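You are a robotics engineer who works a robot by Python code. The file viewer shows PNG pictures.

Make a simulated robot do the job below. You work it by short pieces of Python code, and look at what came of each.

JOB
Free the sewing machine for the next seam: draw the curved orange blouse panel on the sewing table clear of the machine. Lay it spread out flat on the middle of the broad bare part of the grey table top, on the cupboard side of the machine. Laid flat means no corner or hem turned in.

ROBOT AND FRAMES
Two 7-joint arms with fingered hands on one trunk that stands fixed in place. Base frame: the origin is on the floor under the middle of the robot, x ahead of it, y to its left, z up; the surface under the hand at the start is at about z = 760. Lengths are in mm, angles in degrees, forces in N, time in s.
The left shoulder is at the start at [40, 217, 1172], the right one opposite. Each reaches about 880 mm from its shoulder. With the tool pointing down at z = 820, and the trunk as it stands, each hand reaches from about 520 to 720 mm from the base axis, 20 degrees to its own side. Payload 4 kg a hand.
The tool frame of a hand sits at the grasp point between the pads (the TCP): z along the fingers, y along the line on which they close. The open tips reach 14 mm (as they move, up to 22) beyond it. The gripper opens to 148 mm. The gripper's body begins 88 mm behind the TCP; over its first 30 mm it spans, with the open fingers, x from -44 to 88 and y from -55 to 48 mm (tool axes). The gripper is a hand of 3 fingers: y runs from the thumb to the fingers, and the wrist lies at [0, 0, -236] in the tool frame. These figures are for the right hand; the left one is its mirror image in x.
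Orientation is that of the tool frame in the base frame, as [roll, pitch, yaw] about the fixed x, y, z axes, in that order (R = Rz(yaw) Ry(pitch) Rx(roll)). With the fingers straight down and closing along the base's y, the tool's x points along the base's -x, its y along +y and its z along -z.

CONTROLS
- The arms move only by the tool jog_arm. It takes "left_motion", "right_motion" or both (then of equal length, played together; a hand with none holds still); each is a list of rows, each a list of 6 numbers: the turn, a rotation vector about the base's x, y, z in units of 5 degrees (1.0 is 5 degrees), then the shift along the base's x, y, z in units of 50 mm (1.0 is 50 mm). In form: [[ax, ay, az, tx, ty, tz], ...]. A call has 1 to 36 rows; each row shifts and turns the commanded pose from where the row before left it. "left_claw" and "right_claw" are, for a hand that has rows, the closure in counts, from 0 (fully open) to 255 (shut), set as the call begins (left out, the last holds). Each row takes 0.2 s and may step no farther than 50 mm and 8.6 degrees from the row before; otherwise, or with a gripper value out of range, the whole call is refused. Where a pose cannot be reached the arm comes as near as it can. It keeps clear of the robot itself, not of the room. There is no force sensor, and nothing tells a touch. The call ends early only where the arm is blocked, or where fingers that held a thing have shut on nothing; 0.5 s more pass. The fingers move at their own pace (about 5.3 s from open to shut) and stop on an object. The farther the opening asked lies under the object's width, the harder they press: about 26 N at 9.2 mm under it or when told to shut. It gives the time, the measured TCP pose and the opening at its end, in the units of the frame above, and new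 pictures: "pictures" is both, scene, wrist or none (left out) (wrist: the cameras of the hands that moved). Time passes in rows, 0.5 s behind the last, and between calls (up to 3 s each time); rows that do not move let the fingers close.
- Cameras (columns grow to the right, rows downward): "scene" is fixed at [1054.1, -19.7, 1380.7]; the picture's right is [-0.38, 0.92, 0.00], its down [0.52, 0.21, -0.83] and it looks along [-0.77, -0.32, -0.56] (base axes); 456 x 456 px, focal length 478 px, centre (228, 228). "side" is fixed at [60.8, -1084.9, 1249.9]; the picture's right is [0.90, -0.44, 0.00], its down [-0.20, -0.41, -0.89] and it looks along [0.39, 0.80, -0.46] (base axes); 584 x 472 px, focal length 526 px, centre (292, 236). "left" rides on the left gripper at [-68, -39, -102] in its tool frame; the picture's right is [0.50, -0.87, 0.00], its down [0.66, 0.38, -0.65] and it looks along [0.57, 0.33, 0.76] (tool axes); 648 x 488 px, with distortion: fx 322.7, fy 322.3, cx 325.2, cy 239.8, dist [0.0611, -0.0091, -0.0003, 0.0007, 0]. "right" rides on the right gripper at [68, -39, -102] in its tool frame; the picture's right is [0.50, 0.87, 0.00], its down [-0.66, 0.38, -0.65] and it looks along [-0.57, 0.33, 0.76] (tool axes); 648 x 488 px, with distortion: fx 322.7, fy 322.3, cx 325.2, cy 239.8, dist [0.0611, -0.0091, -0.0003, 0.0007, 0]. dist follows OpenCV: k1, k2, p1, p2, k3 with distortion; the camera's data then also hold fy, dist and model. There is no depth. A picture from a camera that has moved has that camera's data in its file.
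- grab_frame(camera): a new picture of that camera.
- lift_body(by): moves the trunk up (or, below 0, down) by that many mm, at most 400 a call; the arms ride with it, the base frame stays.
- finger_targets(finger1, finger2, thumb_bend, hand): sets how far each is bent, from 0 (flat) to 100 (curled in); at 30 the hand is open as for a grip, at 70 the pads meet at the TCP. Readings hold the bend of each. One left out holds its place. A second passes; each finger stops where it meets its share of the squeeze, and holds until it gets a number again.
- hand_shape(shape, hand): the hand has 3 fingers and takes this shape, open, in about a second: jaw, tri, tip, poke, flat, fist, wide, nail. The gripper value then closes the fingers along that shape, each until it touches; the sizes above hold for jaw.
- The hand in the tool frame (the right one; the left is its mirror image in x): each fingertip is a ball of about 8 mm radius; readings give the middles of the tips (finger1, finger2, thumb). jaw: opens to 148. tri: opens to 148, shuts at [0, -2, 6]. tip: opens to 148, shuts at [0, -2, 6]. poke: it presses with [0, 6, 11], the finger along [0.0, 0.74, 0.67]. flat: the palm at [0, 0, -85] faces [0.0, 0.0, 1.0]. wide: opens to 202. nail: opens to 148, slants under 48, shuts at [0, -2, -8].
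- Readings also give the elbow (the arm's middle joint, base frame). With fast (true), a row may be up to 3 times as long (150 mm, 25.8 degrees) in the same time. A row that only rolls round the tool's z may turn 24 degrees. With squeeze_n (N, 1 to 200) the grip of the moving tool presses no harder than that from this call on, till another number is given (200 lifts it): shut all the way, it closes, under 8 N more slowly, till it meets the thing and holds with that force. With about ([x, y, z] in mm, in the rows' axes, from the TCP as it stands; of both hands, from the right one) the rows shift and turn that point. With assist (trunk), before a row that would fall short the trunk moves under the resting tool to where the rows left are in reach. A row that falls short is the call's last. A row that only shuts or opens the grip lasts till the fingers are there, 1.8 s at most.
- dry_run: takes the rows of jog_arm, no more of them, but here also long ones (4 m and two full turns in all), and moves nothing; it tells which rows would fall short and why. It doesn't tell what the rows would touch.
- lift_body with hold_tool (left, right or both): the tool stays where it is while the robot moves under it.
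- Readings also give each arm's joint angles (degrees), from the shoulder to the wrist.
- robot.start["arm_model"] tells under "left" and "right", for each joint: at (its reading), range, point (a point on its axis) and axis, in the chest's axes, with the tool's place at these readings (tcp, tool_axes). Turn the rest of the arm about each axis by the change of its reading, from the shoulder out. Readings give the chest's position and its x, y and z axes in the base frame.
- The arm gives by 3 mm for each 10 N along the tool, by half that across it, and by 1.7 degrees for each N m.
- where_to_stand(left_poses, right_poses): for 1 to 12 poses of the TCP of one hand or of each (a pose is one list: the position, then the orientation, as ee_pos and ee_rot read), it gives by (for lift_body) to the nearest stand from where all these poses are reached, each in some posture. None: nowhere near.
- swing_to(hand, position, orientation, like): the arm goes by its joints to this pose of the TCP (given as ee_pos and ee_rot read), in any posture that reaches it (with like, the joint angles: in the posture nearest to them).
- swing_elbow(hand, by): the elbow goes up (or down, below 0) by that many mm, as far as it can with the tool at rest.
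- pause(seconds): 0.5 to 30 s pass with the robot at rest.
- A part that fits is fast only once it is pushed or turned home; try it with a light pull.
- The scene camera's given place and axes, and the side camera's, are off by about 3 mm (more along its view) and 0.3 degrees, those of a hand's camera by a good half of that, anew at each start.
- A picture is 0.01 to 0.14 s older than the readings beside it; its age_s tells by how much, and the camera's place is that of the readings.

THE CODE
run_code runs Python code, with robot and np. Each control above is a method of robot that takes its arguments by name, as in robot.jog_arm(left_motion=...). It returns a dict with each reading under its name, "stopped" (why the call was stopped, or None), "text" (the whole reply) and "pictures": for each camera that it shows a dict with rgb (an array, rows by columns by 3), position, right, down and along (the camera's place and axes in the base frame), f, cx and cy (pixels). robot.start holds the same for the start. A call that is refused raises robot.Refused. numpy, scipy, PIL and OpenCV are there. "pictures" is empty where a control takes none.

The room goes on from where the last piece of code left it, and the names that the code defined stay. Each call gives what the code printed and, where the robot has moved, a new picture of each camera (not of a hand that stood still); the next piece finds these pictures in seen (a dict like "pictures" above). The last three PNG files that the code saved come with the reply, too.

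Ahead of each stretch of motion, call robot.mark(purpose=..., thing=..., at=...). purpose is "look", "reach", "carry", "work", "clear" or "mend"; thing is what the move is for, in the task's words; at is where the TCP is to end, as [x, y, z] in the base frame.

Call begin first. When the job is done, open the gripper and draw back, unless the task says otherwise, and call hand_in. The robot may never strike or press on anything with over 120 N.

Request:
begin()

```text
The code runs in /workdir/runs/start0.
time: 0.0
left_ee_pos: [450.5, -62.2, 1034.3]
left_ee_rot: [180.0, -0.2, -180.0]
left_width: 147.7
left_shape: jaw
left_bend: [30.0, 30.0, 30.0]
left_fingertips: [[-70.6, 40.8, 6.2], [70.8, 40.9, 6.0], [0.0, -82.3, 6.3]]
left_joint angles: [105.0, 4.4, -91.1, 90.5, -110.4, 109.3, -39.2]
left_elbow: [395.2, 215.3, 1266.7]
right_ee_pos: [352.2, -526.0, 993.7]
right_ee_rot: [-180.0, 0.0, 179.9]
right_width: 148.0
right_shape: jaw
right_bend: [30.0, 30.0, 30.0]
right_fingertips: [[71.1, 41.2, 6.1], [-70.9, 41.2, 5.8], [-0.3, -81.9, 5.9]]
right_joint angles: [88.0, 2.0, 76.4, 106.5, 40.9, 130.5, -65.7]
right_elbow: [401.7, -257.2, 1167.3]
trunk travel left (down, up): [-342.0, 163.0]
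chest position: [5.7, -2.3, 1170.8]
chest axes: [[1.0, 0.0002, -0.0048], [-0.0002, 1.0, 0.0015], [0.0048, -0.0015, 1.0]]
at 0 s; pictures: scene, right, left, side
```

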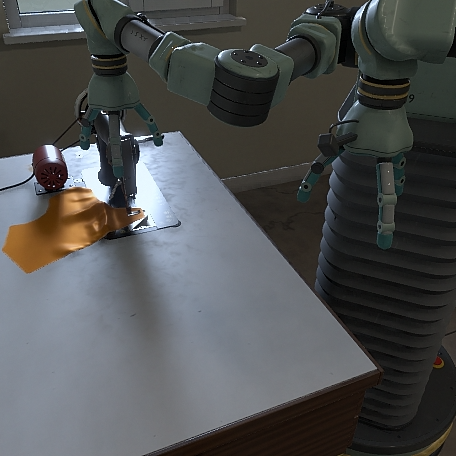

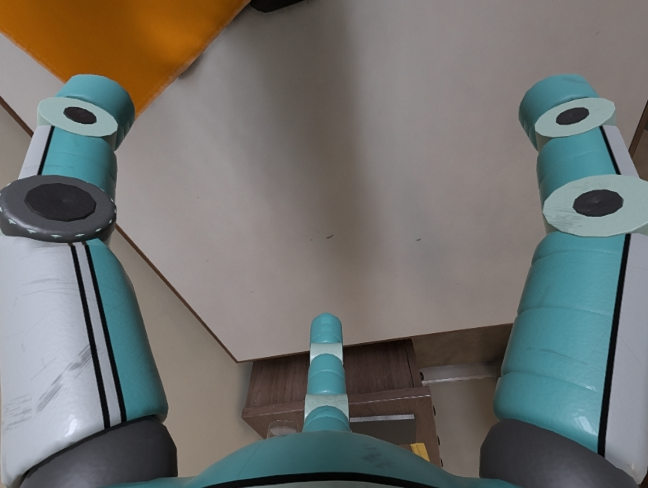

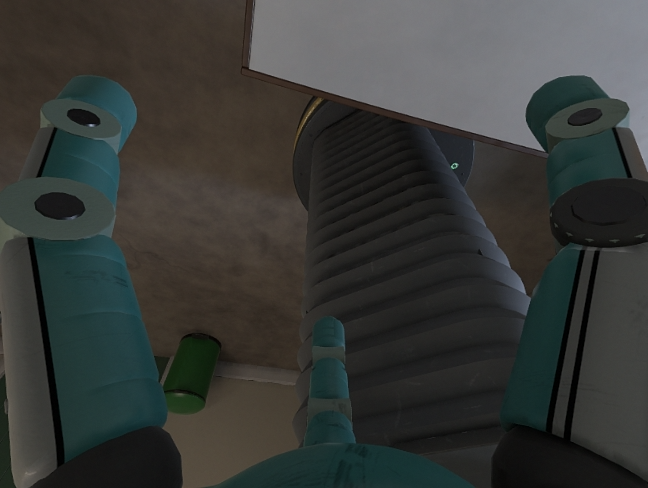

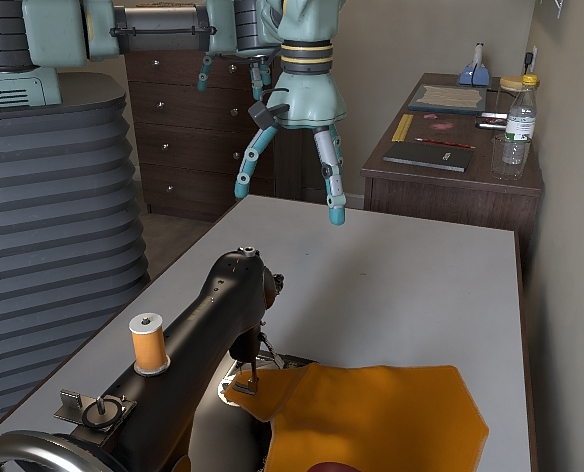

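```python
from PIL import Image
import cv2
S=robot.start
print(S.keys())
for k,p in S['pictures'].items():
    print(k,{a:(b if a!='rgb' else b.shape) for a,b in p.items()})
print(S['arm_model'])
def up(p,name,box=None,s=3,g=1.0):
    im=p['rgb']
    if g!=1.0: im=(255*(im/255.)**g).astype(np.uint8)
    im=Image.fromarray(im)
    if box: im=im.crop(box)
    im=im.resize((int(im.width*s),int(im.height*s)),Image.LANCZOS); im.save(name)
P=S['pictures']
up(P['scene'],'a.png',(0,120,228,300),5,0.7)
up(P['side'],'b.png',(180,230,520,472),4,0.7)
up(P['scene'],'c.png',None,2.5,0.7)
```

```text
dict_keys(['stopped', 'text', 'time', 'left_ee_pos', 'left_ee_rot', 'left_width', 'left_shape', 'left_bend', 'left_fingertips', 'left_joint angles', 'left_elbow', 'right_ee_pos', 'right_ee_rot', 'right_width', 'right_shape', 'right_bend', 'right_fingertips', 'right_joint angles', 'right_elbow', 'trunk travel left (down, up)', 'chest position', 'chest axes', 'pictures', 'arm_model'])
scene {'position': array([1054.1,  -19.7, 1380.7]), 'right': array([-0.384 ,  0.9233,  0.    ]), 'down': array([ 0.5152,  0.2143, -0.8299]), 'along': array([-0.7662, -0.3187, -0.558 ]), 'f': 477.5, 'cx': 228.0, 'cy': 228.0, 'age_s': 0.023, 'rgb': (456, 456, 3)}
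right {'position': array([ 284.4, -563.3, 1097.8]), 'right': array([-0.5003,  0.8659,  0.0011]), 'down': array([0.656 , 0.3782, 0.6532]), 'along': array([ 0.5652,  0.3275, -0.7571]), 'f': 322.7, 'cx': 325.2, 'cy': 239.8, 'fy': 322.3, 'dist': array([ 0.0611, -0.0091, -0.0003,  0.0007,  0.    ]), 'model': 'radial', 'age_s': 0.046, 'rgb': (488, 648, 3)}
left {'position': array([ 516.1, -100.6, 1136.6]), 'right': array([-4.996e-01, -8.663e-01,  7.000e-04]), 'down': array([-0.6542,  0.3778,  0.6552]), 'along': array([-0.5679,  0.3269, -0.7555]), 'f': 322.7, 'cx': 325.2, 'cy': 239.8, 'fy': 322.3, 'dist': array([ 0.0611, -0.0091, -0.0003,  0.0007,  0.    ]), 'model': 'radial', 'age_s': 0.042, 'rgb': (488, 648, 3)}
side {'position': array([   60.8, -1084.9,  1249.9]), 'right': array([ 0.899, -0.438,  0.   ]), 'down': array([-0.201 , -0.4125, -0.8885]), 'along': array([ 0.3892,  0.7987, -0.4589]), 'f': 526.0, 'cx': 292.0, 'cy': 236.0, 'age_s': 0.046, 'rgb': (472, 584, 3)}
{'left': {'at': [105.03, 4.39, -91.14, 90.48, -110.4, 109.28, -39.17], 'range': [[-66.0, 170.0], [-23.0, 147.0], [-147.0, 147.0], [2.0, 144.0], [-164.0, 164.0], [-164.0, 164.0], [-172.0, 172.0]], 'point': [[34.4, 148.1, 0.8], [34.4, 218.3, 0.7], [139.8, 226.7, 29.5], [388.1, 216.4, 96.8], [423.3, 129.8, 104.7], [436.7, -58.6, 104.8], [437.2, -58.7, 49.8]], 'axis': [[0.0, -1.0, 0.0015], [-0.2639, 0.0014, 0.9646], [-0.9617, -0.077, -0.263], [0.2623, 0.0185, -0.9648], [-0.071, 0.9975, -0.0002], [0.6664, 0.549, 0.5045], [-0.0084, 0.0022, 1.0]], 'slides': [False, False, False, False, False, False, False], 'tcp': [438.7, -59.1, -130.9], 'tool_axes': [[-1.0, -0.0013, -0.0084], [-0.0013, 1.0, -0.0023], [0.0084, -0.0022, -1.0]]}, 'right': {'at': [88.03, 1.96, 76.43, 106.47, 40.93, 130.45, -65.7], 'range': [[-66.0, 170.0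], [-23.0, 147.0], [-147.0, 147.0], [2.0, 144.0], [-164.0, 164.0], [-164.0, 164.0], [-172.0, 172.0]], 'point': [[34.4, -144.7, 1.2], [34.4, -214.8, 1.3], [143.9, -218.6, -1.9], [398.5, -256.6, -2.4], [399.6, -347.8, 19.8], [341.3, -521.8, 64.3], [341.8, -521.9, 9.3]], 'axis': [[0.0, -1.0, 0.0015], [-0.0296, -0.0015, -0.9996], [0.999, -0.0343, -0.0295], [-0.0368, -0.2359, -0.9711], [-0.3086, -0.9216, 0.2356], [0.3608, -0.7902, -0.4954], [0.0087, -0.0021, -1.0]], 'slides': [False, False, False, False, False, False, False], 'tcp': [343.4, -522.3, -171.4], 'tool_axes': [[-1.0, -0.0001, -0.0087], [-0.0001, 1.0, -0.0021], [0.0087, -0.0021, -1.0]]}}
at 0 s; pictures: a.png, b.png, c.png
```

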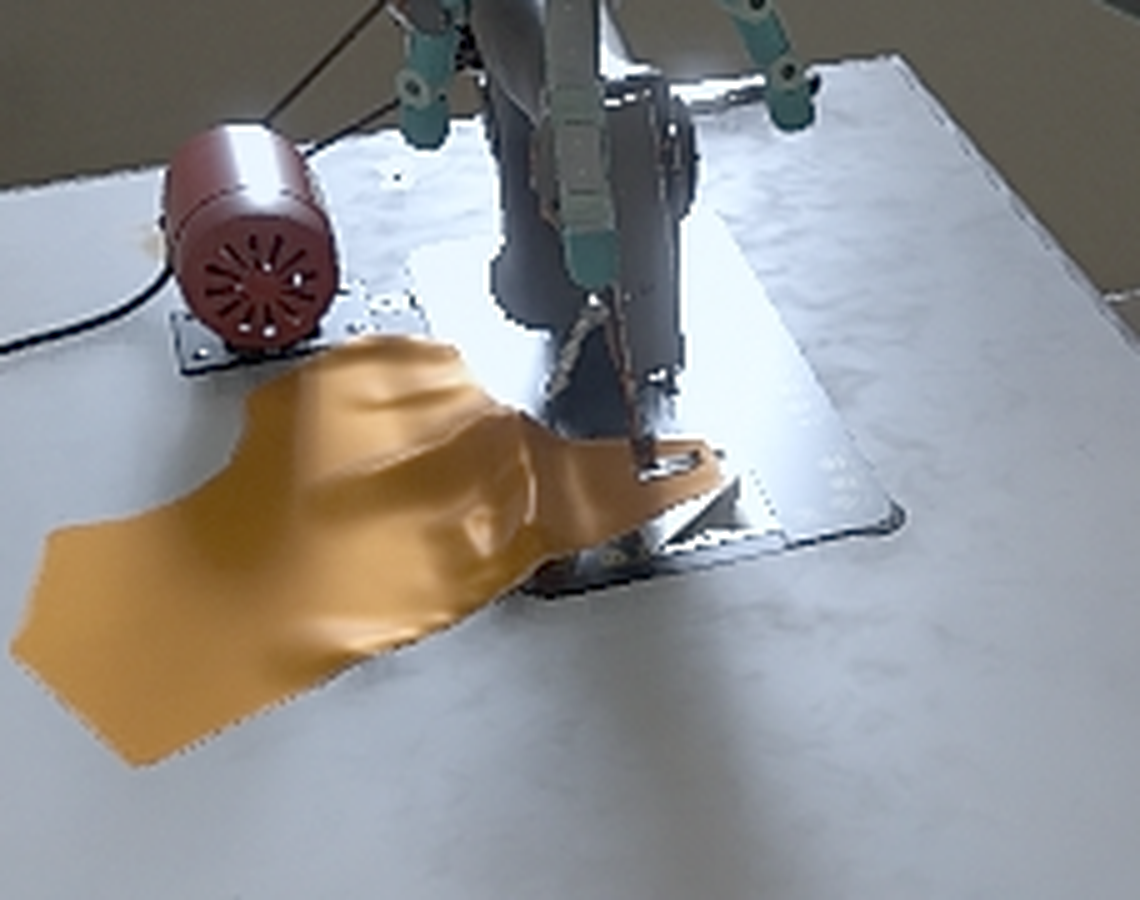

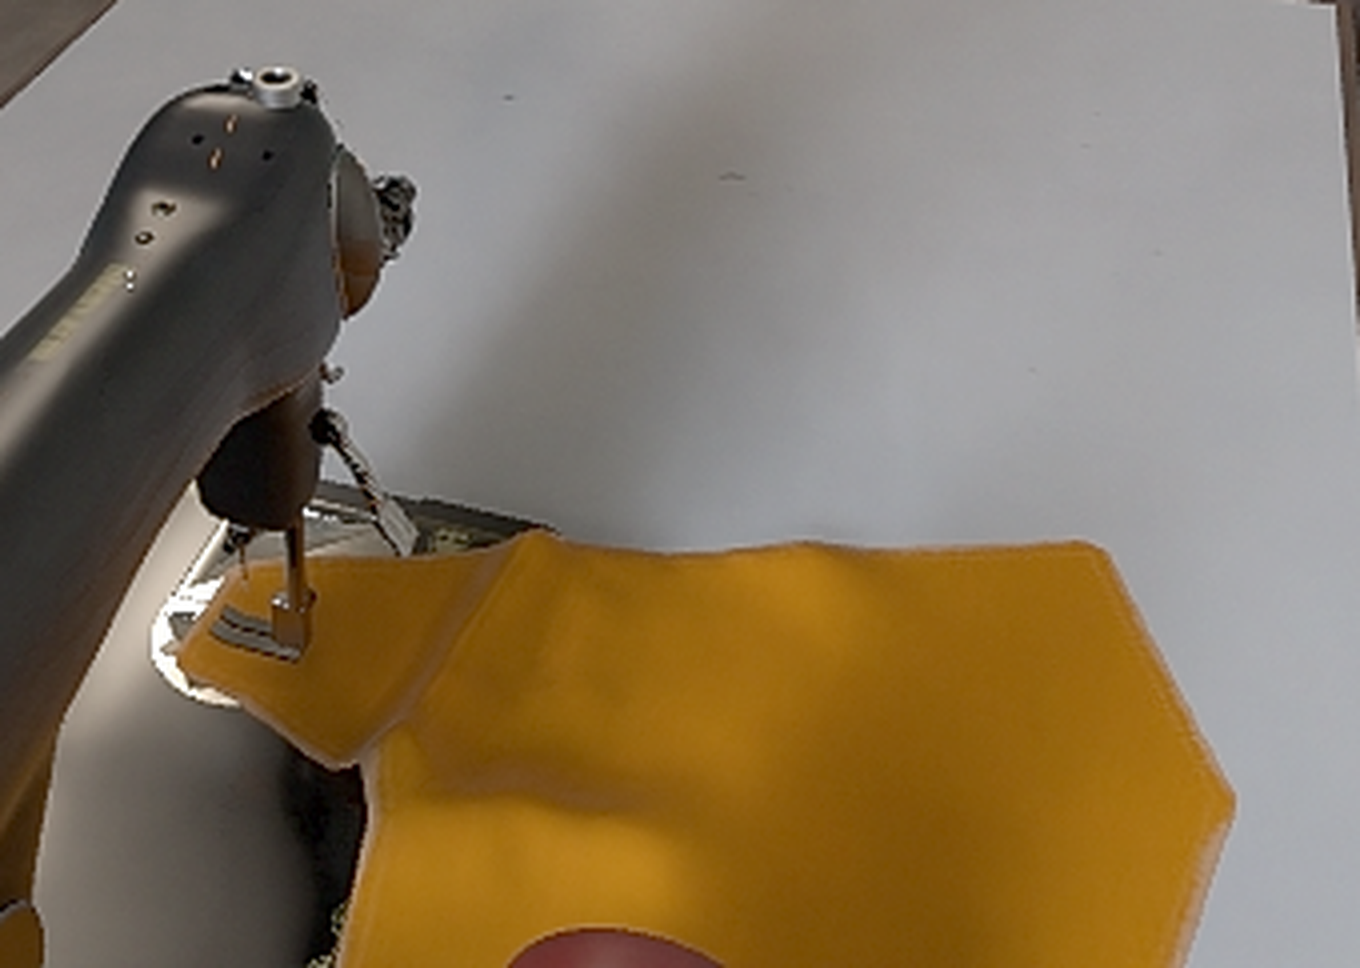

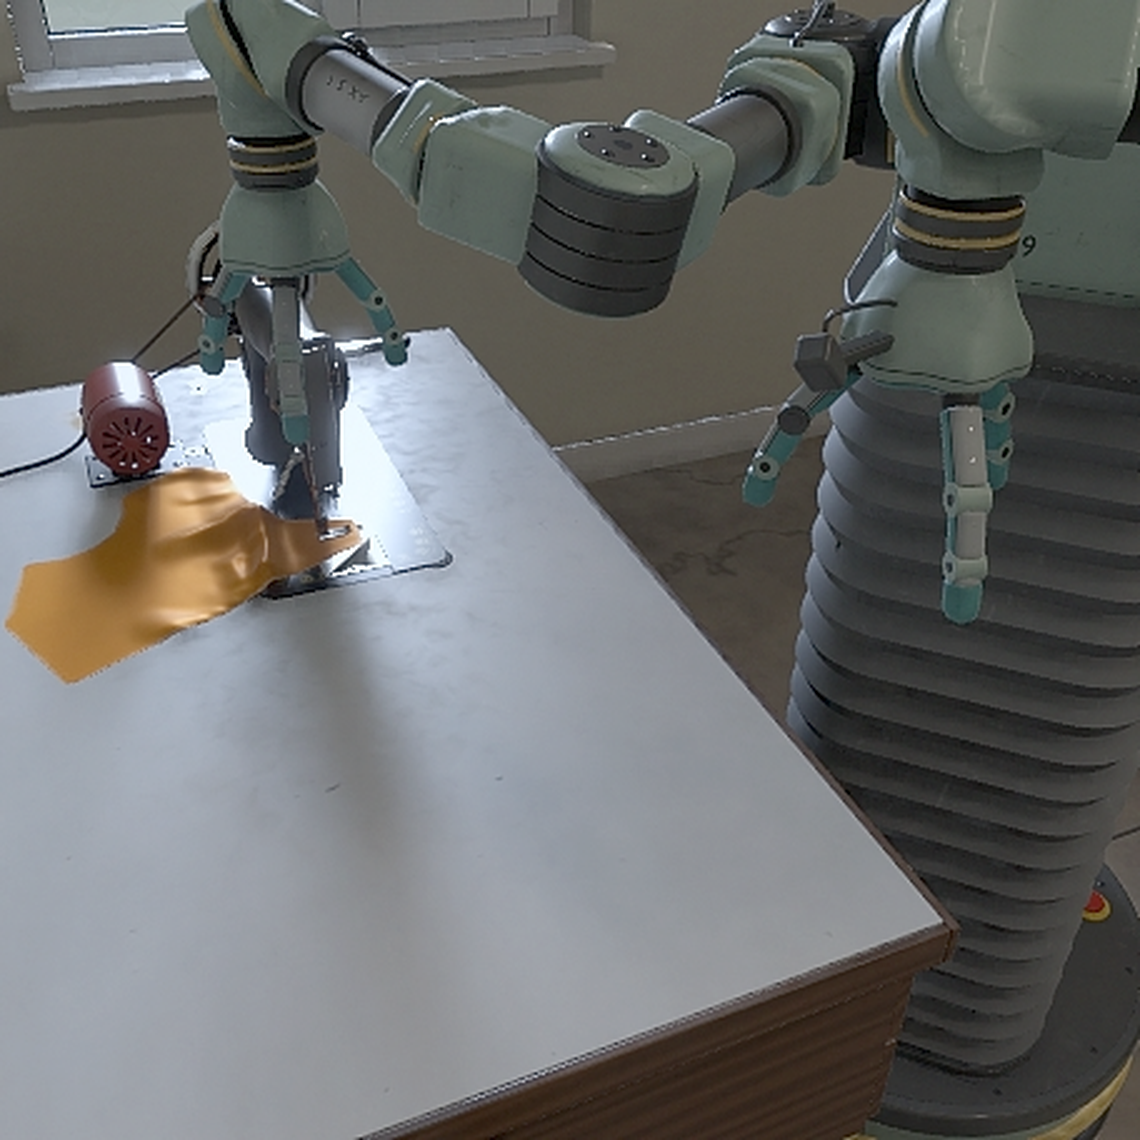

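```python
def ray(p,u,v):
    if 'dist' in p:
        K=np.array([[p['f'],0,p['cx']],[0,p['fy'],p['cy']],[0,0,1]])
        x,y=cv2.undistortPoints(np.array([[[u,v]]],float),K,np.array(p['dist']))[0,0]
    else:
        x,y=(u-p['cx'])/p['f'],(v-p['cy'])/p['f']
    d=np.array(p['along'])+x*np.array(p['right'])+y*np.array(p['down'])
    return np.array(p['position']),d/np.linalg.norm(d)
def onz(p,u,v,z=760):
    o,d=ray(p,u,v); return o+d*(z-o[2])/d[2]
def proj(p,X):
    X=np.asarray(X,float)-p['position']
    zz=X@p['along']; x=X@p['right']/zz; y=X@p['down']/zz
    if 'dist' in p:
        k1,k2,p1,p2,k3=p['dist']; r2=x*x+y*y; q=1+k1*r2+k2*r2*r2
        x,y=x*q+2*p1*x*y+p2*(r2+2*x*x), y*q+p1*(r2+2*y*y)+2*p2*x*y
        bad=(r2>3)|(zz<=0)
        x=np.where(bad,-9,x)
    return np.stack([p['cx']+p['f']*x,p['cy']+p.get('fy',p['f'])*y],-1)
def tri(*obs):
    A=np.zeros((3,3));b=np.zeros(3);R=[]
    for p,u,v in obs:
        o,d=ray(p,u,v);M=np.eye(3)-np.outer(d,d);A+=M;b+=M@o;R.append((o,M))
    X=np.linalg.solve(A,b)
    return X.round(1),[round(float(np.linalg.norm(M@(X-o))),1) for o,M in R]
def ortho(p,name,x0=-100,x1=1000,y0=-1000,y1=200,z=760,s=1.0,g=0.7,grid=100):
    # picture: up = +x, left = +y
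    xs=np.arange(x1,x0,-1/s);ys=np.arange(y1,y0,-1/s)
    Y,X=np.meshgrid(ys,xs)
    uv=proj(p,np.stack([X,Y,np.full_like(X,z)],-1)).astype(np.float32)
    im=cv2.remap(p['rgb'],uv[...,0]-0.5,uv[...,1]-0.5,cv2.INTER_CUBIC)
    im=(255*(im/255.)**g).astype(np.uint8)
    raw=im.copy()
    for x in range(int(np.ceil(x0/grid)*grid),x1,grid):
        r=int((x1-x)*s);cv2.line(im,(0,r),(im.shape[1],r),(0,255,255),1);cv2.putText(im,str(x),(2,r-2),0,0.45,(255,255,0),1)
    for y in range(int(np.ceil(y0/grid)*grid),y1,grid):
        c=int((y1-y)*s);cv2.line(im,(c,0),(c,im.shape[0]),(0,255,255),1);cv2.putText(im,str(y),(c+2,12),0,0.45,(255,255,0),1)
    im=cv2.addWeighted(im,0.6,raw,0.4,0)
    if name: Image.fromarray(im).save(name)
    return raw
ortho(P['scene'],'a.png');ortho(P['side'],'b.png');ortho(P['right'],'c.png')
sc,sd,rt=P['scene'],P['side'],P['right']
print('table corner',tri((sc,377.5,370),(sd,247,195.5),(P['left'],249,67)))
print('cloth c1',tri((sc,140/5,120+768/5),(sd,180+1100/4,230+542/4)))
print('cloth c2',tri((sc,10/5,120+650/5),(sd,180+1237/4,230+800/4)))
print('foot heel',tri((sc,642/5,120+476/5),(sd,180+300/4,230+652/4)))
print('foot toe',tri((sc,700/5,120+458/5),(sd,180+218/4,230+615/4)))
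print('lever pivot',tri((sc,597/5,120+305/5),(sd,180+325/4,230+425/4)))
print('lever tip',tri((sc,553/5,120+392/5),(sd,180+408/4,230+550/4)))
print('tip1',tri((sc,725/5,120+482/5),(sd,180+238/4,230+568/4)))
print('tip2',tri((sc,708/5,120+440/5),(sd,180+175/4,230+660/4)))
```

```text
table corner (array([478.3,  11.2, 754. ]), [5.6, 3.9, 2.5])
cloth c1 (array([ 510.5, -682.4,  761. ]), [4.3, 4.3])
cloth c2 (array([ 469.6, -788.8,  762.2]), [5.1, 5.1])
foot heel (array([ 242.2, -614.3,  763.2]), [4.5, 4.5])
foot toe (array([ 223.1, -592.7,  768. ]), [4.8, 4.8])
lever pivot (array([ 248.8, -622.8,  857.7]), [3.3, 3.3])
lever tip (array([ 267.3, -640.7,  817.1]), [3.3, 3.3])
tip1 (array([ 236.6, -572. ,  766.4]), [3.6, 3.6])
tip2 (array([ 204.1, -601.2,  764.8]), [3.6, 3.6])
at 0 s; pictures: a.png, b.png, c.png
```

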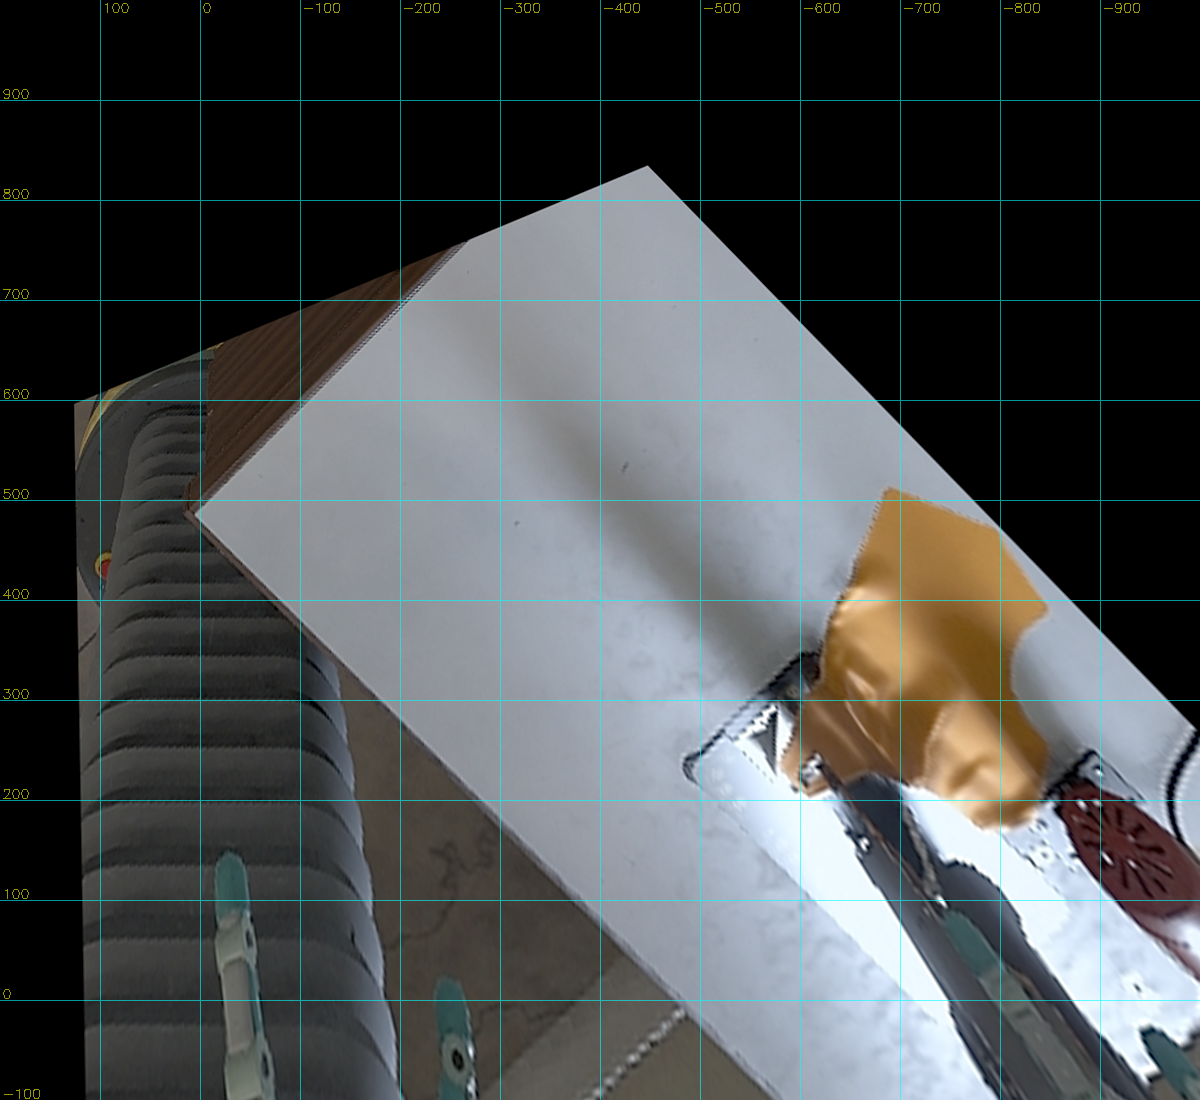

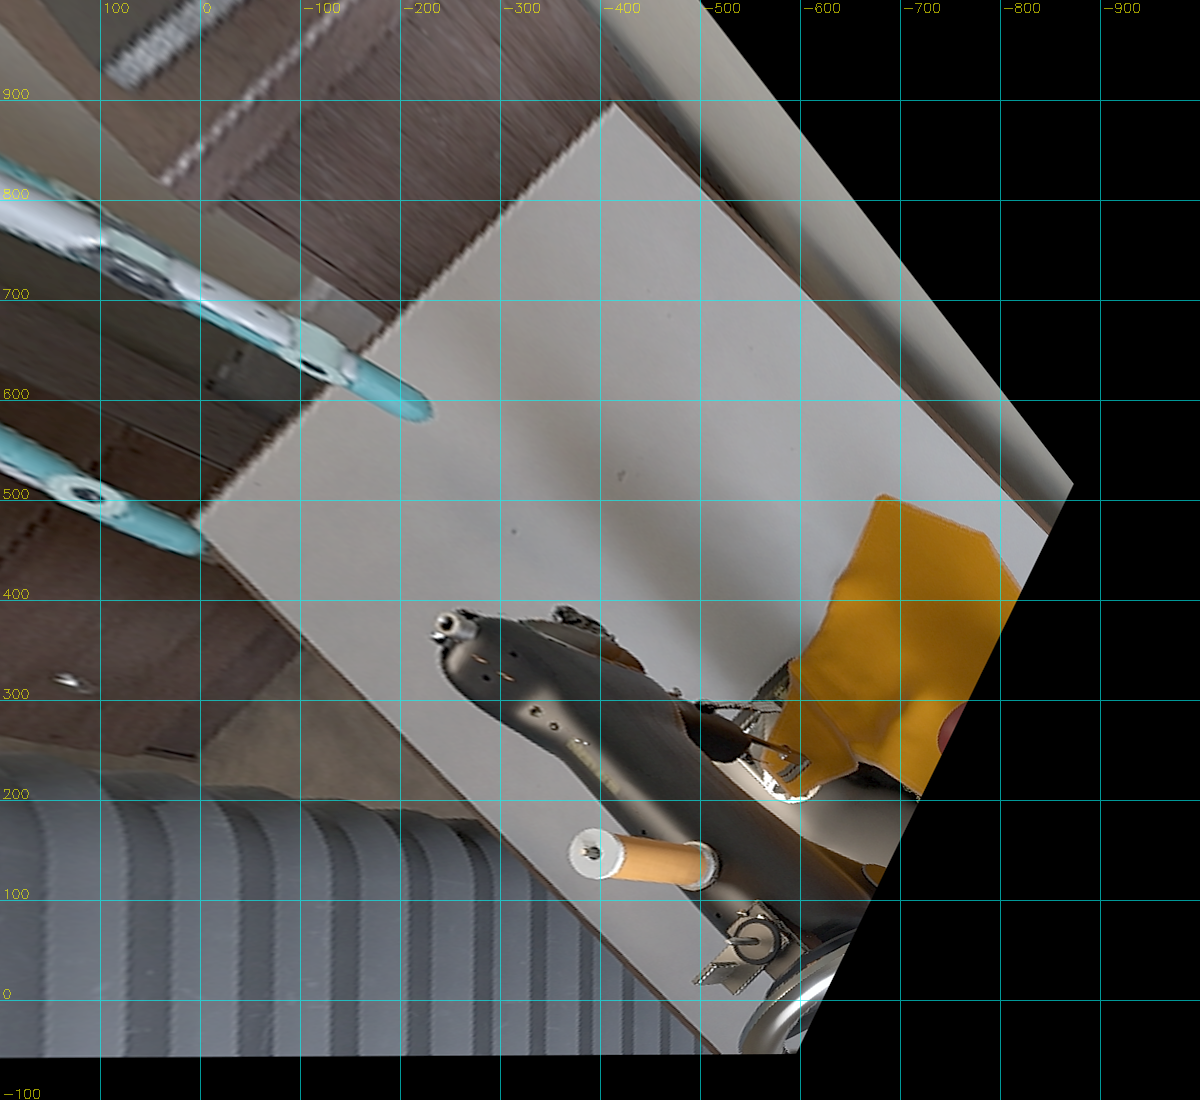

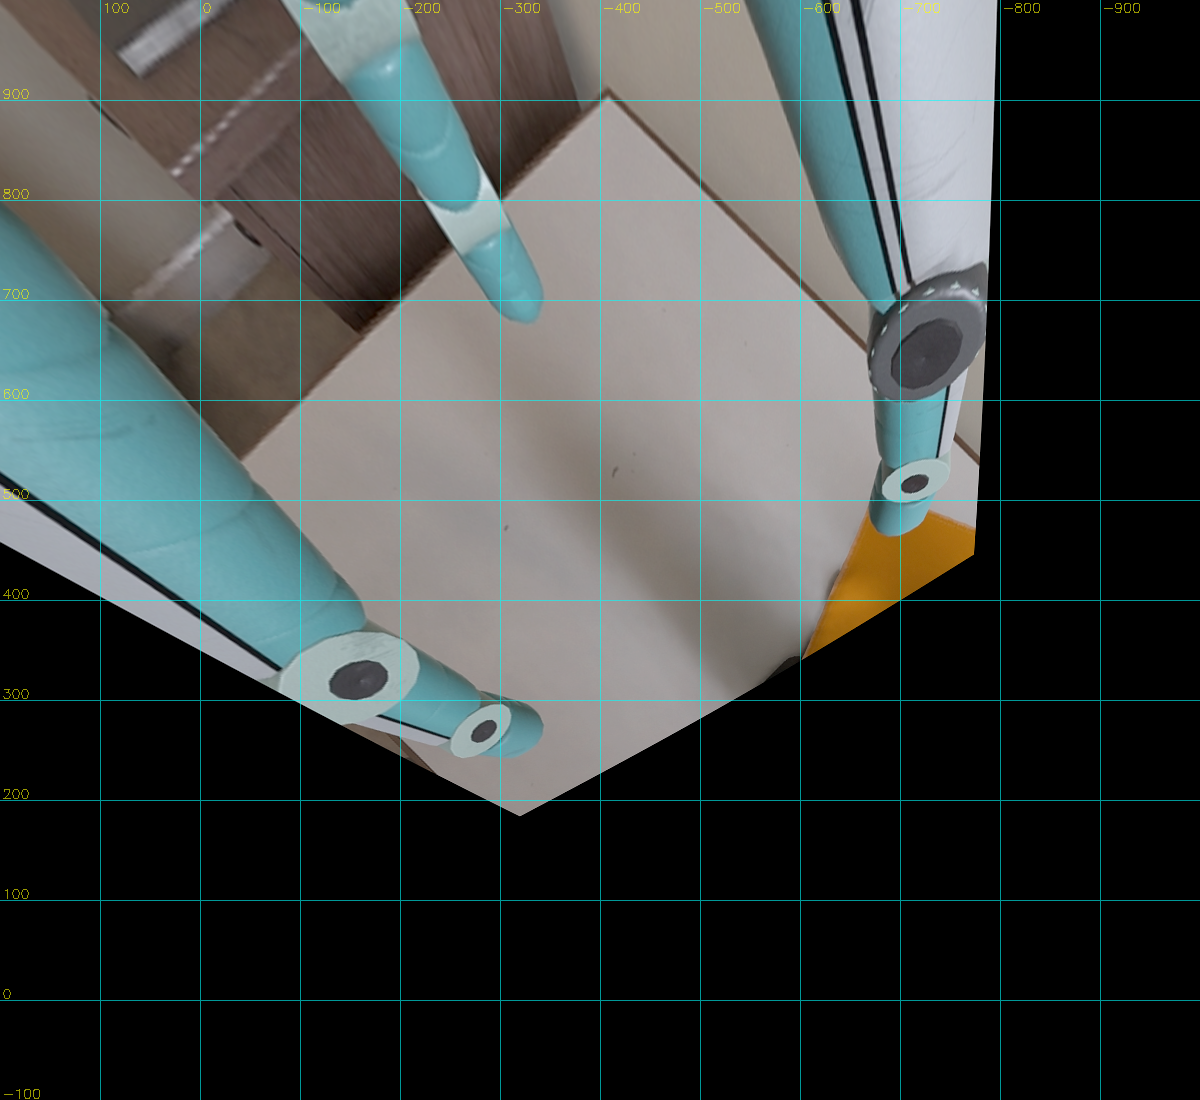

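```python
def avg(cam,n=8):
    L=[]
    for i in range(n):
        r=robot.grab_frame(camera=cam); p=r['pictures'][cam]; L.append(p['rgb'].astype(float))
    p=dict(p); p['rgb']=np.mean(L,0).round().astype(np.uint8); print(cam,r.get('time'),np.std(L,0).mean())
    return p
sd=avg('side',4); sc=avg('scene',4)
up(sd,'a.png',(205,315,325,425),10,0.7)
up(sc,'b.png',(85,165,175,245),13,0.8)
up(sd,'c.png',None,2.4,0.7)
```

```text
side None 0.6068030205777316
scene None 0.5989536702063576
at 0 s; pictures: a.png, b.png, c.png
```

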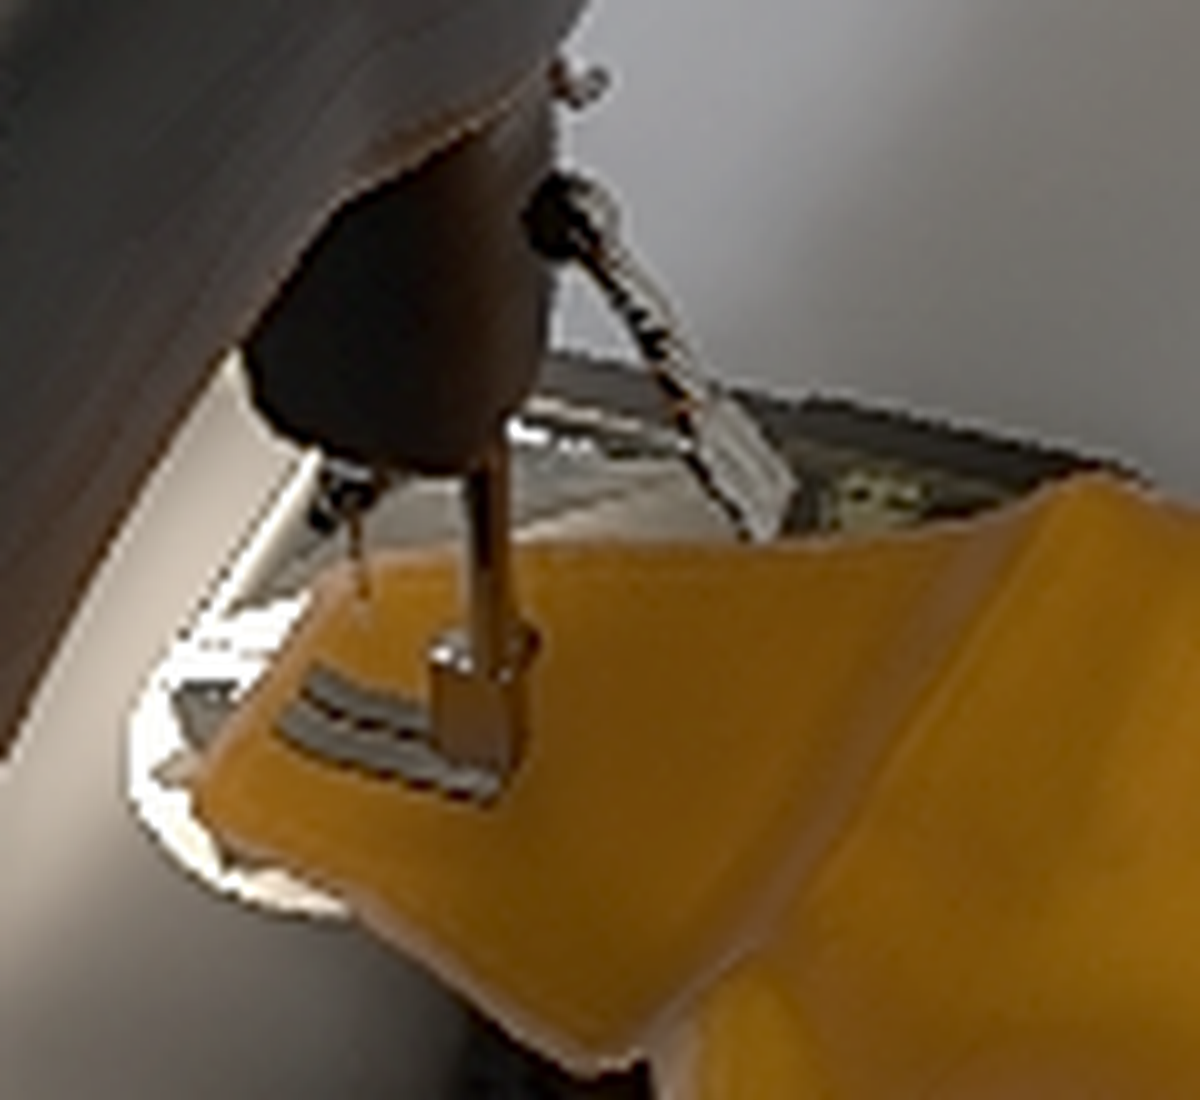

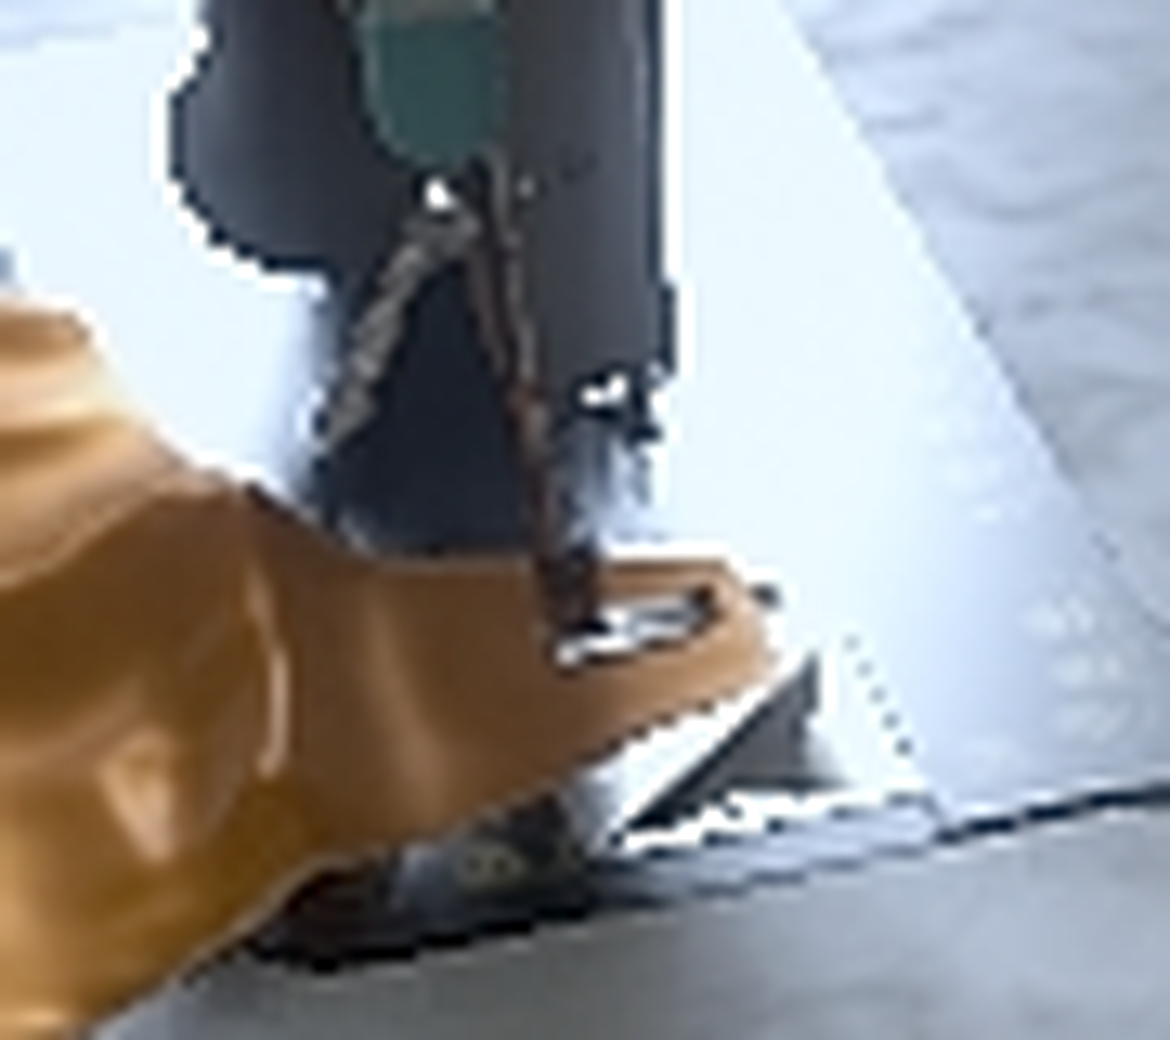

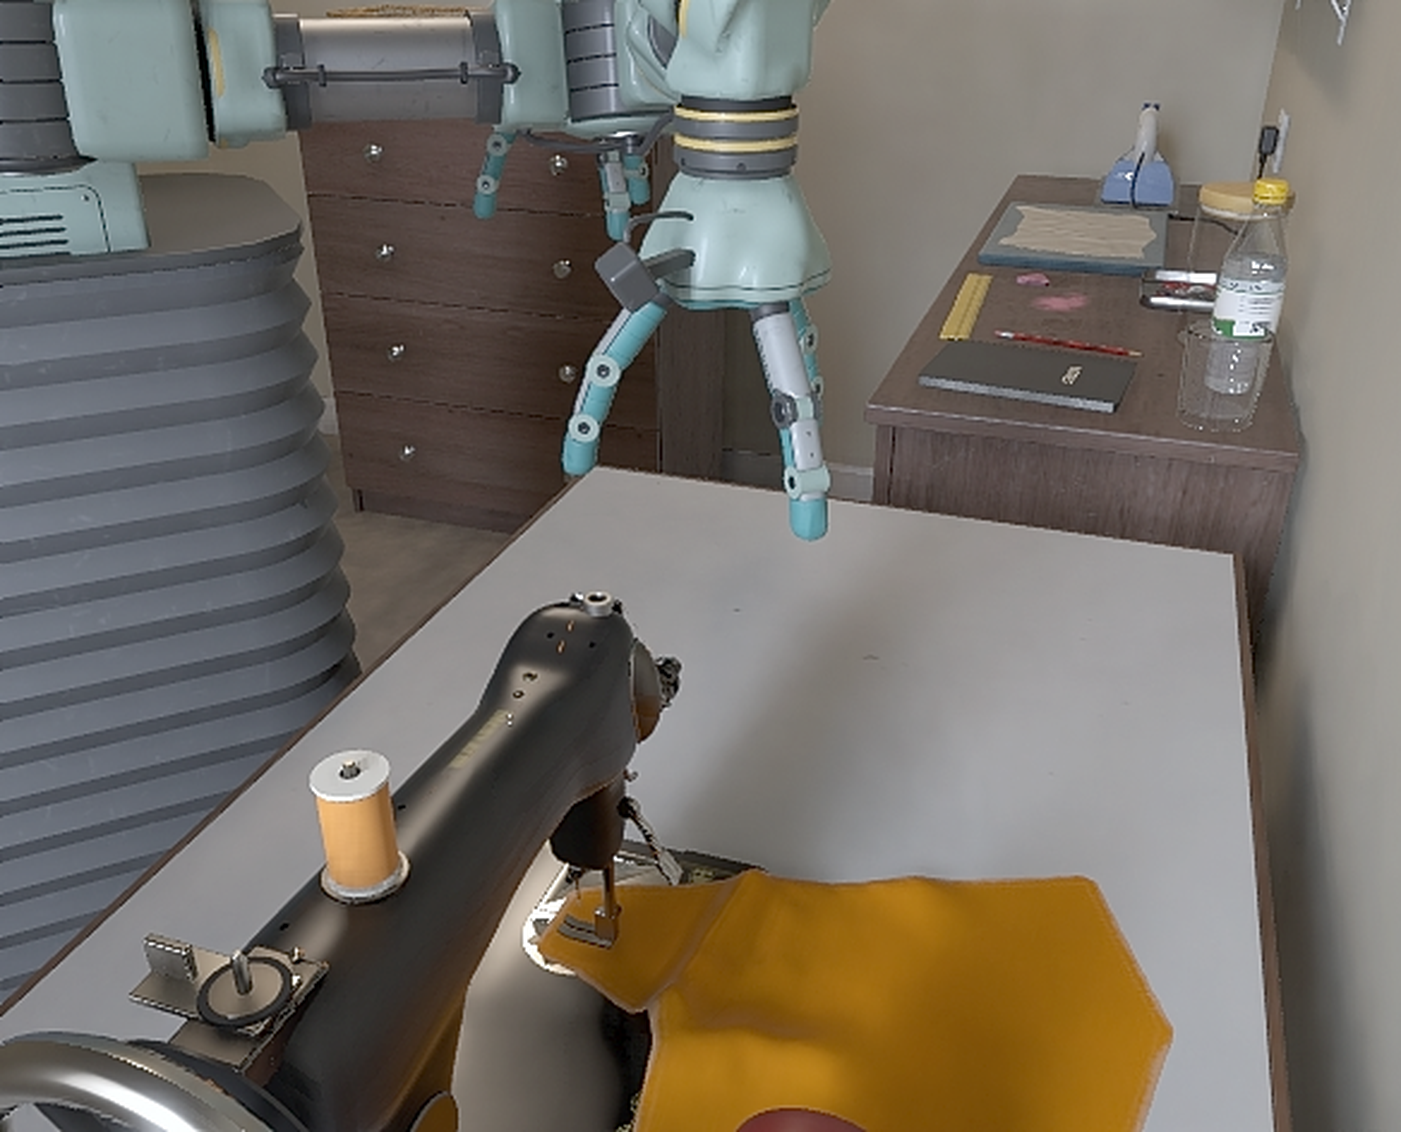

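```python
from scipy.spatial.transform import Rotation as Rot, Slerp
from scipy.optimize import least_squares
def Rof(rpy): return Rot.from_euler('xyz',rpy,degrees=True).as_matrix()
def tips(r,h='right'):
    return np.array(r[h+'_ee_pos'])+np.array(r[h+'_fingertips'])@Rof(r[h+'_ee_rot']).T
def tiles(items,name,half=14,s=10,cols=5,g=0.7):
    T=[]
    for p,X,lab in items:
        u,v=proj(p,X) if len(X)==3 else X
        u0,v0=int(u)-half,int(v)-half
        im=Image.fromarray((255*(p['rgb']/255.)**g).astype(np.uint8)).crop((u0,v0,u0+2*half,v0+2*half)).resize((2*half*s,)*2,Image.BICUBIC)
        im=np.array(im); c=(int((u-u0)*s),int((v-v0)*s))
        cv2.drawMarker(im,c,(255,0,0),0,8,1)
        if 'tip' in lab and len(X)==3: cv2.circle(im,c,int(8*p['f']/((X-p['position'])@p['along'])*s),(255,0,0),1)
        cv2.putText(im,f'{lab} {u:.1f},{v:.1f}',(2,14),0,0.5,(255,255,0),1)
        T.append(im)
    while len(T)%cols: T.append(np.zeros_like(T[0]))
    Image.fromarray(np.vstack([np.hstack(T[i:i+cols]) for i in range(0,len(T),cols)])).save(name)
it=[]
for p,n in((sc,'sc'),(sd,'sd')):
    for h in('right','left'):
        for i,t in enumerate(tips(S,h)): it.append((p,t,f'{n} {h[0]}tip{i}'))
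tiles(it,'a.png',cols=4)
def spot(p,X,half=6):
    u,v=proj(p,X);u0,v0=int(u)-half,int(v)-half
    g=p['rgb'][v0:v0+2*half,u0:u0+2*half].astype(float).mean(2)
    w=np.median(g)-g; w=np.clip(w-0.5*w.max(),0,None)
    yy,xx=np.mgrid[:2*half,:2*half]
    return u0+.5+(w*xx).sum()/w.sum(),v0+.5+(w*yy).sum()/w.sum()
for Xs in ([(478,-316,760),(469,-313,760),(473,-305,760)],[(533,-425,760),(525,-421,760),(528,-414,760)]):
    o=[(p,*spot(p,X)) for p,X in zip((sc,sd,rt),Xs)]
    print([x[1:] for x in o],tri(*o))
A=np.array([1,1,0])/2**.5;B=np.array([1,-1,0])/2**.5;Z=np.array([0,0,1.])
R0=np.diag([-1.,1,-1])
def Rz(d): return Rot.from_euler('z',d,degrees=True).as_matrix()
def Rlever(yaw,tilt):
    ax=np.cross(-Z,-A)
    return Rot.from_rotvec(ax*np.radians(tilt)).as_matrix()@Rz(yaw)@R0
def rows_between(p0,Ra,p1,Rb,n):
    rv=Rot.from_matrix(Rb@Ra.T).as_rotvec(degrees=True)
    return [list(rv/n/5)+list((np.array(p1)-p0)/n/50)]*n
p0=np.array(S['right_ee_pos']);Ra=Rof(S['right_ee_rot'])
for yaw,f in((70,1),(-50,0)):
    R=Rlever(yaw,55); ft=np.array(S['right_fingertips'][f])
    p=-265*A+628*B+815*Z-R@ft
    print(yaw,p.round(),R[:,2].round(2))
    print(robot.dry_run(right_motion=rows_between(p0,Ra,p+80*A+30*Z,R,14)+rows_between(p+80*A+30*Z,R,p,R,4)+rows_between(p,R,[405,-700,800],Rz(yaw+28)@R0,12)+rows_between(np.array([405,-700,770]),R,[575,-364,770],R,6))['text'])
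```

```text
[(np.float64(199.87292817679557), np.float64(311.5)), (np.float64(307.1720430107527), np.float64(254.5)), (np.float64(418.7296072507553), np.float64(239.8987915407855))] (array([ 472.3, -311.8,  759.9]), [6.1, 2.9, 5.2])
[(np.float64(133.5681818181818), np.float64(315.20454545454544)), (np.float64(363.08), np.float64(274.2633333333333)), (np.float64(330.1824034334764), np.float64(236.83476394849785))] (array([ 529.1, -418.9,  759.6]), [6.2, 2.8, 4.9])
70 [ 289. -695.  857.] [-0.58 -0.58 -0.57]
every row is in reach
right fingertips at the last pose, as now bent (base frame): [[544.0, -437.0, 797.0], [524.0, -297.0, 797.0], [656.0, -350.0, 797.0]]
-50 [ 289. -695.  857.] [-0.58 -0.58 -0.57]
every row is in reach
right fingertips at the last pose, as now bent (base frame): [[524.0, -297.0, 796.0], [656.0, -350.0, 796.0], [544.0, -437.0, 796.0]]
at 0 s; pictures: scene, side, a.png
```

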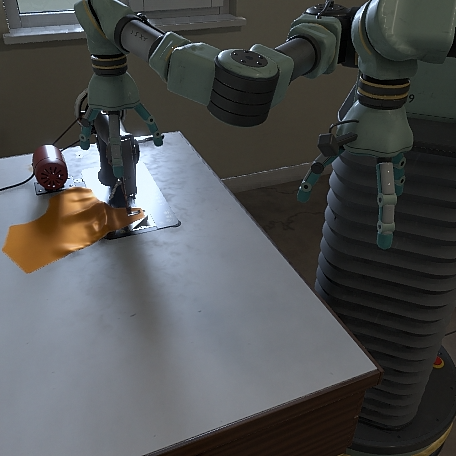

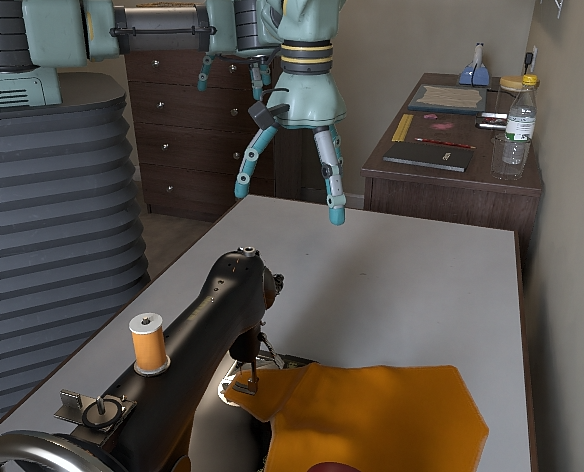

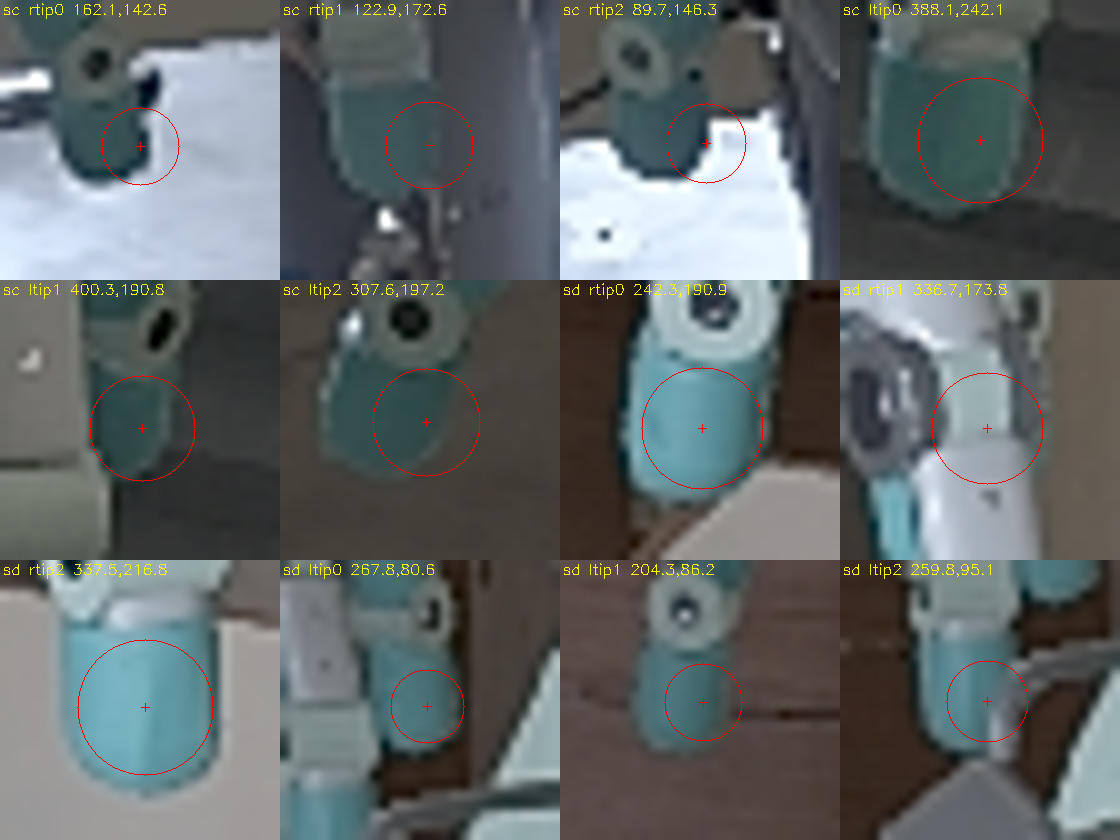

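```python
def adj(p,x):
    q=dict(p);Rm=Rot.from_rotvec(np.radians(x[3:6])).as_matrix()
    q['position']=np.array(p['position'])+x[:3]
    for k in('right','down','along'): q[k]=Rm@np.array(p[k])
    return q
def adjl(p,x):
    M=np.array([p['right'],p['down'],p['along']]).T
    return adj(p,np.r_[M@x[:3],M@x[3:6]])
tr,tl=tips(S,'right'),tips(S,'left')
known=[(0,tr[0],(158.1,141.9)),(0,tr[1],(118.4,172.6)),(0,tr[2],(85.1,145.4)),(0,tl[0],(384.6,242.0)),(0,tl[2],(303.2,196.6)),
(1,tr[0],(241.3,191.2)),(1,tr[2],(336.9,217.6)),(1,tl[0],(266.6,81.0)),(1,tl[1],(202.0,86.6)),(1,tl[2],(258.0,95.5))]
feat={'s1':[(0,199.87,311.5),(1,307.17,254.5),(2,418.73,239.9)],'s2':[(0,133.57,315.2),(1,363.08,274.26),(2,330.18,236.83)],
'c1':[(0,28,273.6),(1,455,365.5)],'c2':[(0,2,250),(1,489.2,430)],
'heel':[(0,85+555/13,165+655/13),(1,205+50.5,315+78)],
'toe':[(0,85+712/13,165+597/13),(1,205+29.5,315+69.5)],
'piv':[(0,85+445/13,165+215/13),(1,205+56.8,315+21.5)],
'ltip':[(0,85+325/13,165+450/13),(1,205+77.3,315+51.7)],
't1':[(0,145,216.4),(1,239,372)],'t2':[(0,141.2,208),(1,223.7,395)],
'tc':[(1,514,231),(2,238.5,360.5)]}
names=list(feat)
def cams(x): return [adj(sc,x[:6]),adj(sd,x[6:12]),adjl(rt,x[12:18])]
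def res(x):
    C=cams(x);r=[x[:3]/3.5,x[3:6]/.3,x[6:9]/3.5,x[9:12]/.3,x[12:15]/2.5,x[15:18]/.3]
    for c,X,uv in known: r.append((proj(C[c],X)-uv)/1.0)
    for i,n in enumerate(names):
        X=x[18+3*i:21+3*i]
        for c,u,v in feat[n]: r.append((proj(C[c],X)-(u,v))/(0.4 if n[0]=='s' else 0.9))
        if n in('s1','s2','tc'): r.append([(X[2]-x[-1])/0.3])
        if n in('c1','c2'): r.append([(X[2]-x[-1]-1.5)/1])
    r.append([(x[-1]-760)/3])
    return np.concatenate(r)
C=cams(np.zeros(18))
x0=np.r_[np.zeros(18),np.concatenate([tri(*[(C[c],u,v) for c,u,v in feat[n]])[0] for n in names]),760]
so=least_squares(res,x0);xb=so.x
print(so.cost,xb[:18].round(2),xb[-1])
def ab(X): X=np.asarray(X,float);return np.stack([X@A,X@B,X@Z],-1).round(1)
def W(a,b,z): return a*A+b*B+z*Z
for i,n in enumerate(names): print(n,xb[18+3*i:21+3*i].round(1),ab(xb[18+3*i:21+3*i]))
SC,SD,RT=cams(xb)
def fix(pp):
    o={}
    for k,p in pp.items():
        o[k]=adj(p,xb[:6]) if k=='scene' else adj(p,xb[6:12]) if k=='side' else p
    return o
def ona(p,u,v,a):
    o,d=ray(p,u,v);return o+d*(a-o@A)/(d@A)
for n,uv in dict(cap=(249,250),knob_out=(284,280),knob_low=(278,296),hook=(265.5,323),headlow=(250,362)).items():
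    print(n,[ab(ona(SD,*uv,a)) for a in(-280,-262,-245)])
ortho(SC,'a.png',130,560,-900,-450,762,2.5,grid=50);ortho(SD,'b.png',130,560,-900,-450,762,2.5,grid=50)
up(sc,'c.png',(65,80,175,230),8,0.7)
```

```text
4.462314057324952 [-1.89  0.52 -1.16  0.21  0.06 -0.32  0.8   1.99 -0.87  0.07 -0.01 -0.16
 -1.64 -1.3   0.2   0.07 -0.23 -0.05] 758.8506213262561
s1 [ 473.  -309.7  758.8] [115.5 553.4 758.8]
s2 [ 528.8 -417.7  758.9] [ 78.6 669.3 758.9]
c1 [ 509.1 -678.   760.3] [-119.4  839.4  760.3]
c2 [ 467.7 -783.8  760.6] [-223.5  885.   760.6]
heel [ 242.9 -607.7  762. ] [-258.   601.5  762. ]
toe [ 222.2 -586.8  767.4] [-257.8  572.1  767.4]
piv [ 250.5 -615.3  855.3] [-258.   612.2  855.3]
ltip [ 269.5 -632.4  814.6] [-256.6  637.8  814.6]
t1 [ 236.6 -564.7  765.1] [-232.   566.6  765.1]
t2 [ 204.5 -594.3  763.5] [-275.6  564.8  763.5]
tc [ 902.5 -411.8  758.9] [347.  929.3 758.9]
cap [array([-280. ,  610.5,  984. ]), array([-262. ,  602.5,  973.2]), array([-245. ,  594.8,  963. ])]
knob_out [array([-280. ,  649.2,  954.9]), array([-262. ,  642.7,  942.9]), array([-245. ,  636.5,  931.6])]
knob_low [array([-280. ,  642.2,  933.3]), array([-262. ,  635.4,  920.4]), array([-245. ,  629. ,  908.3])]
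hook [array([-280. ,  626.8,  893.9]), array([-262. ,  619.4,  879.5]), array([-245. ,  612.4,  865.8])]
headlow [array([-280. ,  605.6,  832.2]), array([-262. ,  597.3,  815.2]), array([-245. ,  589.5,  799.2])]
at 0 s; pictures: a.png, b.png, c.png
```

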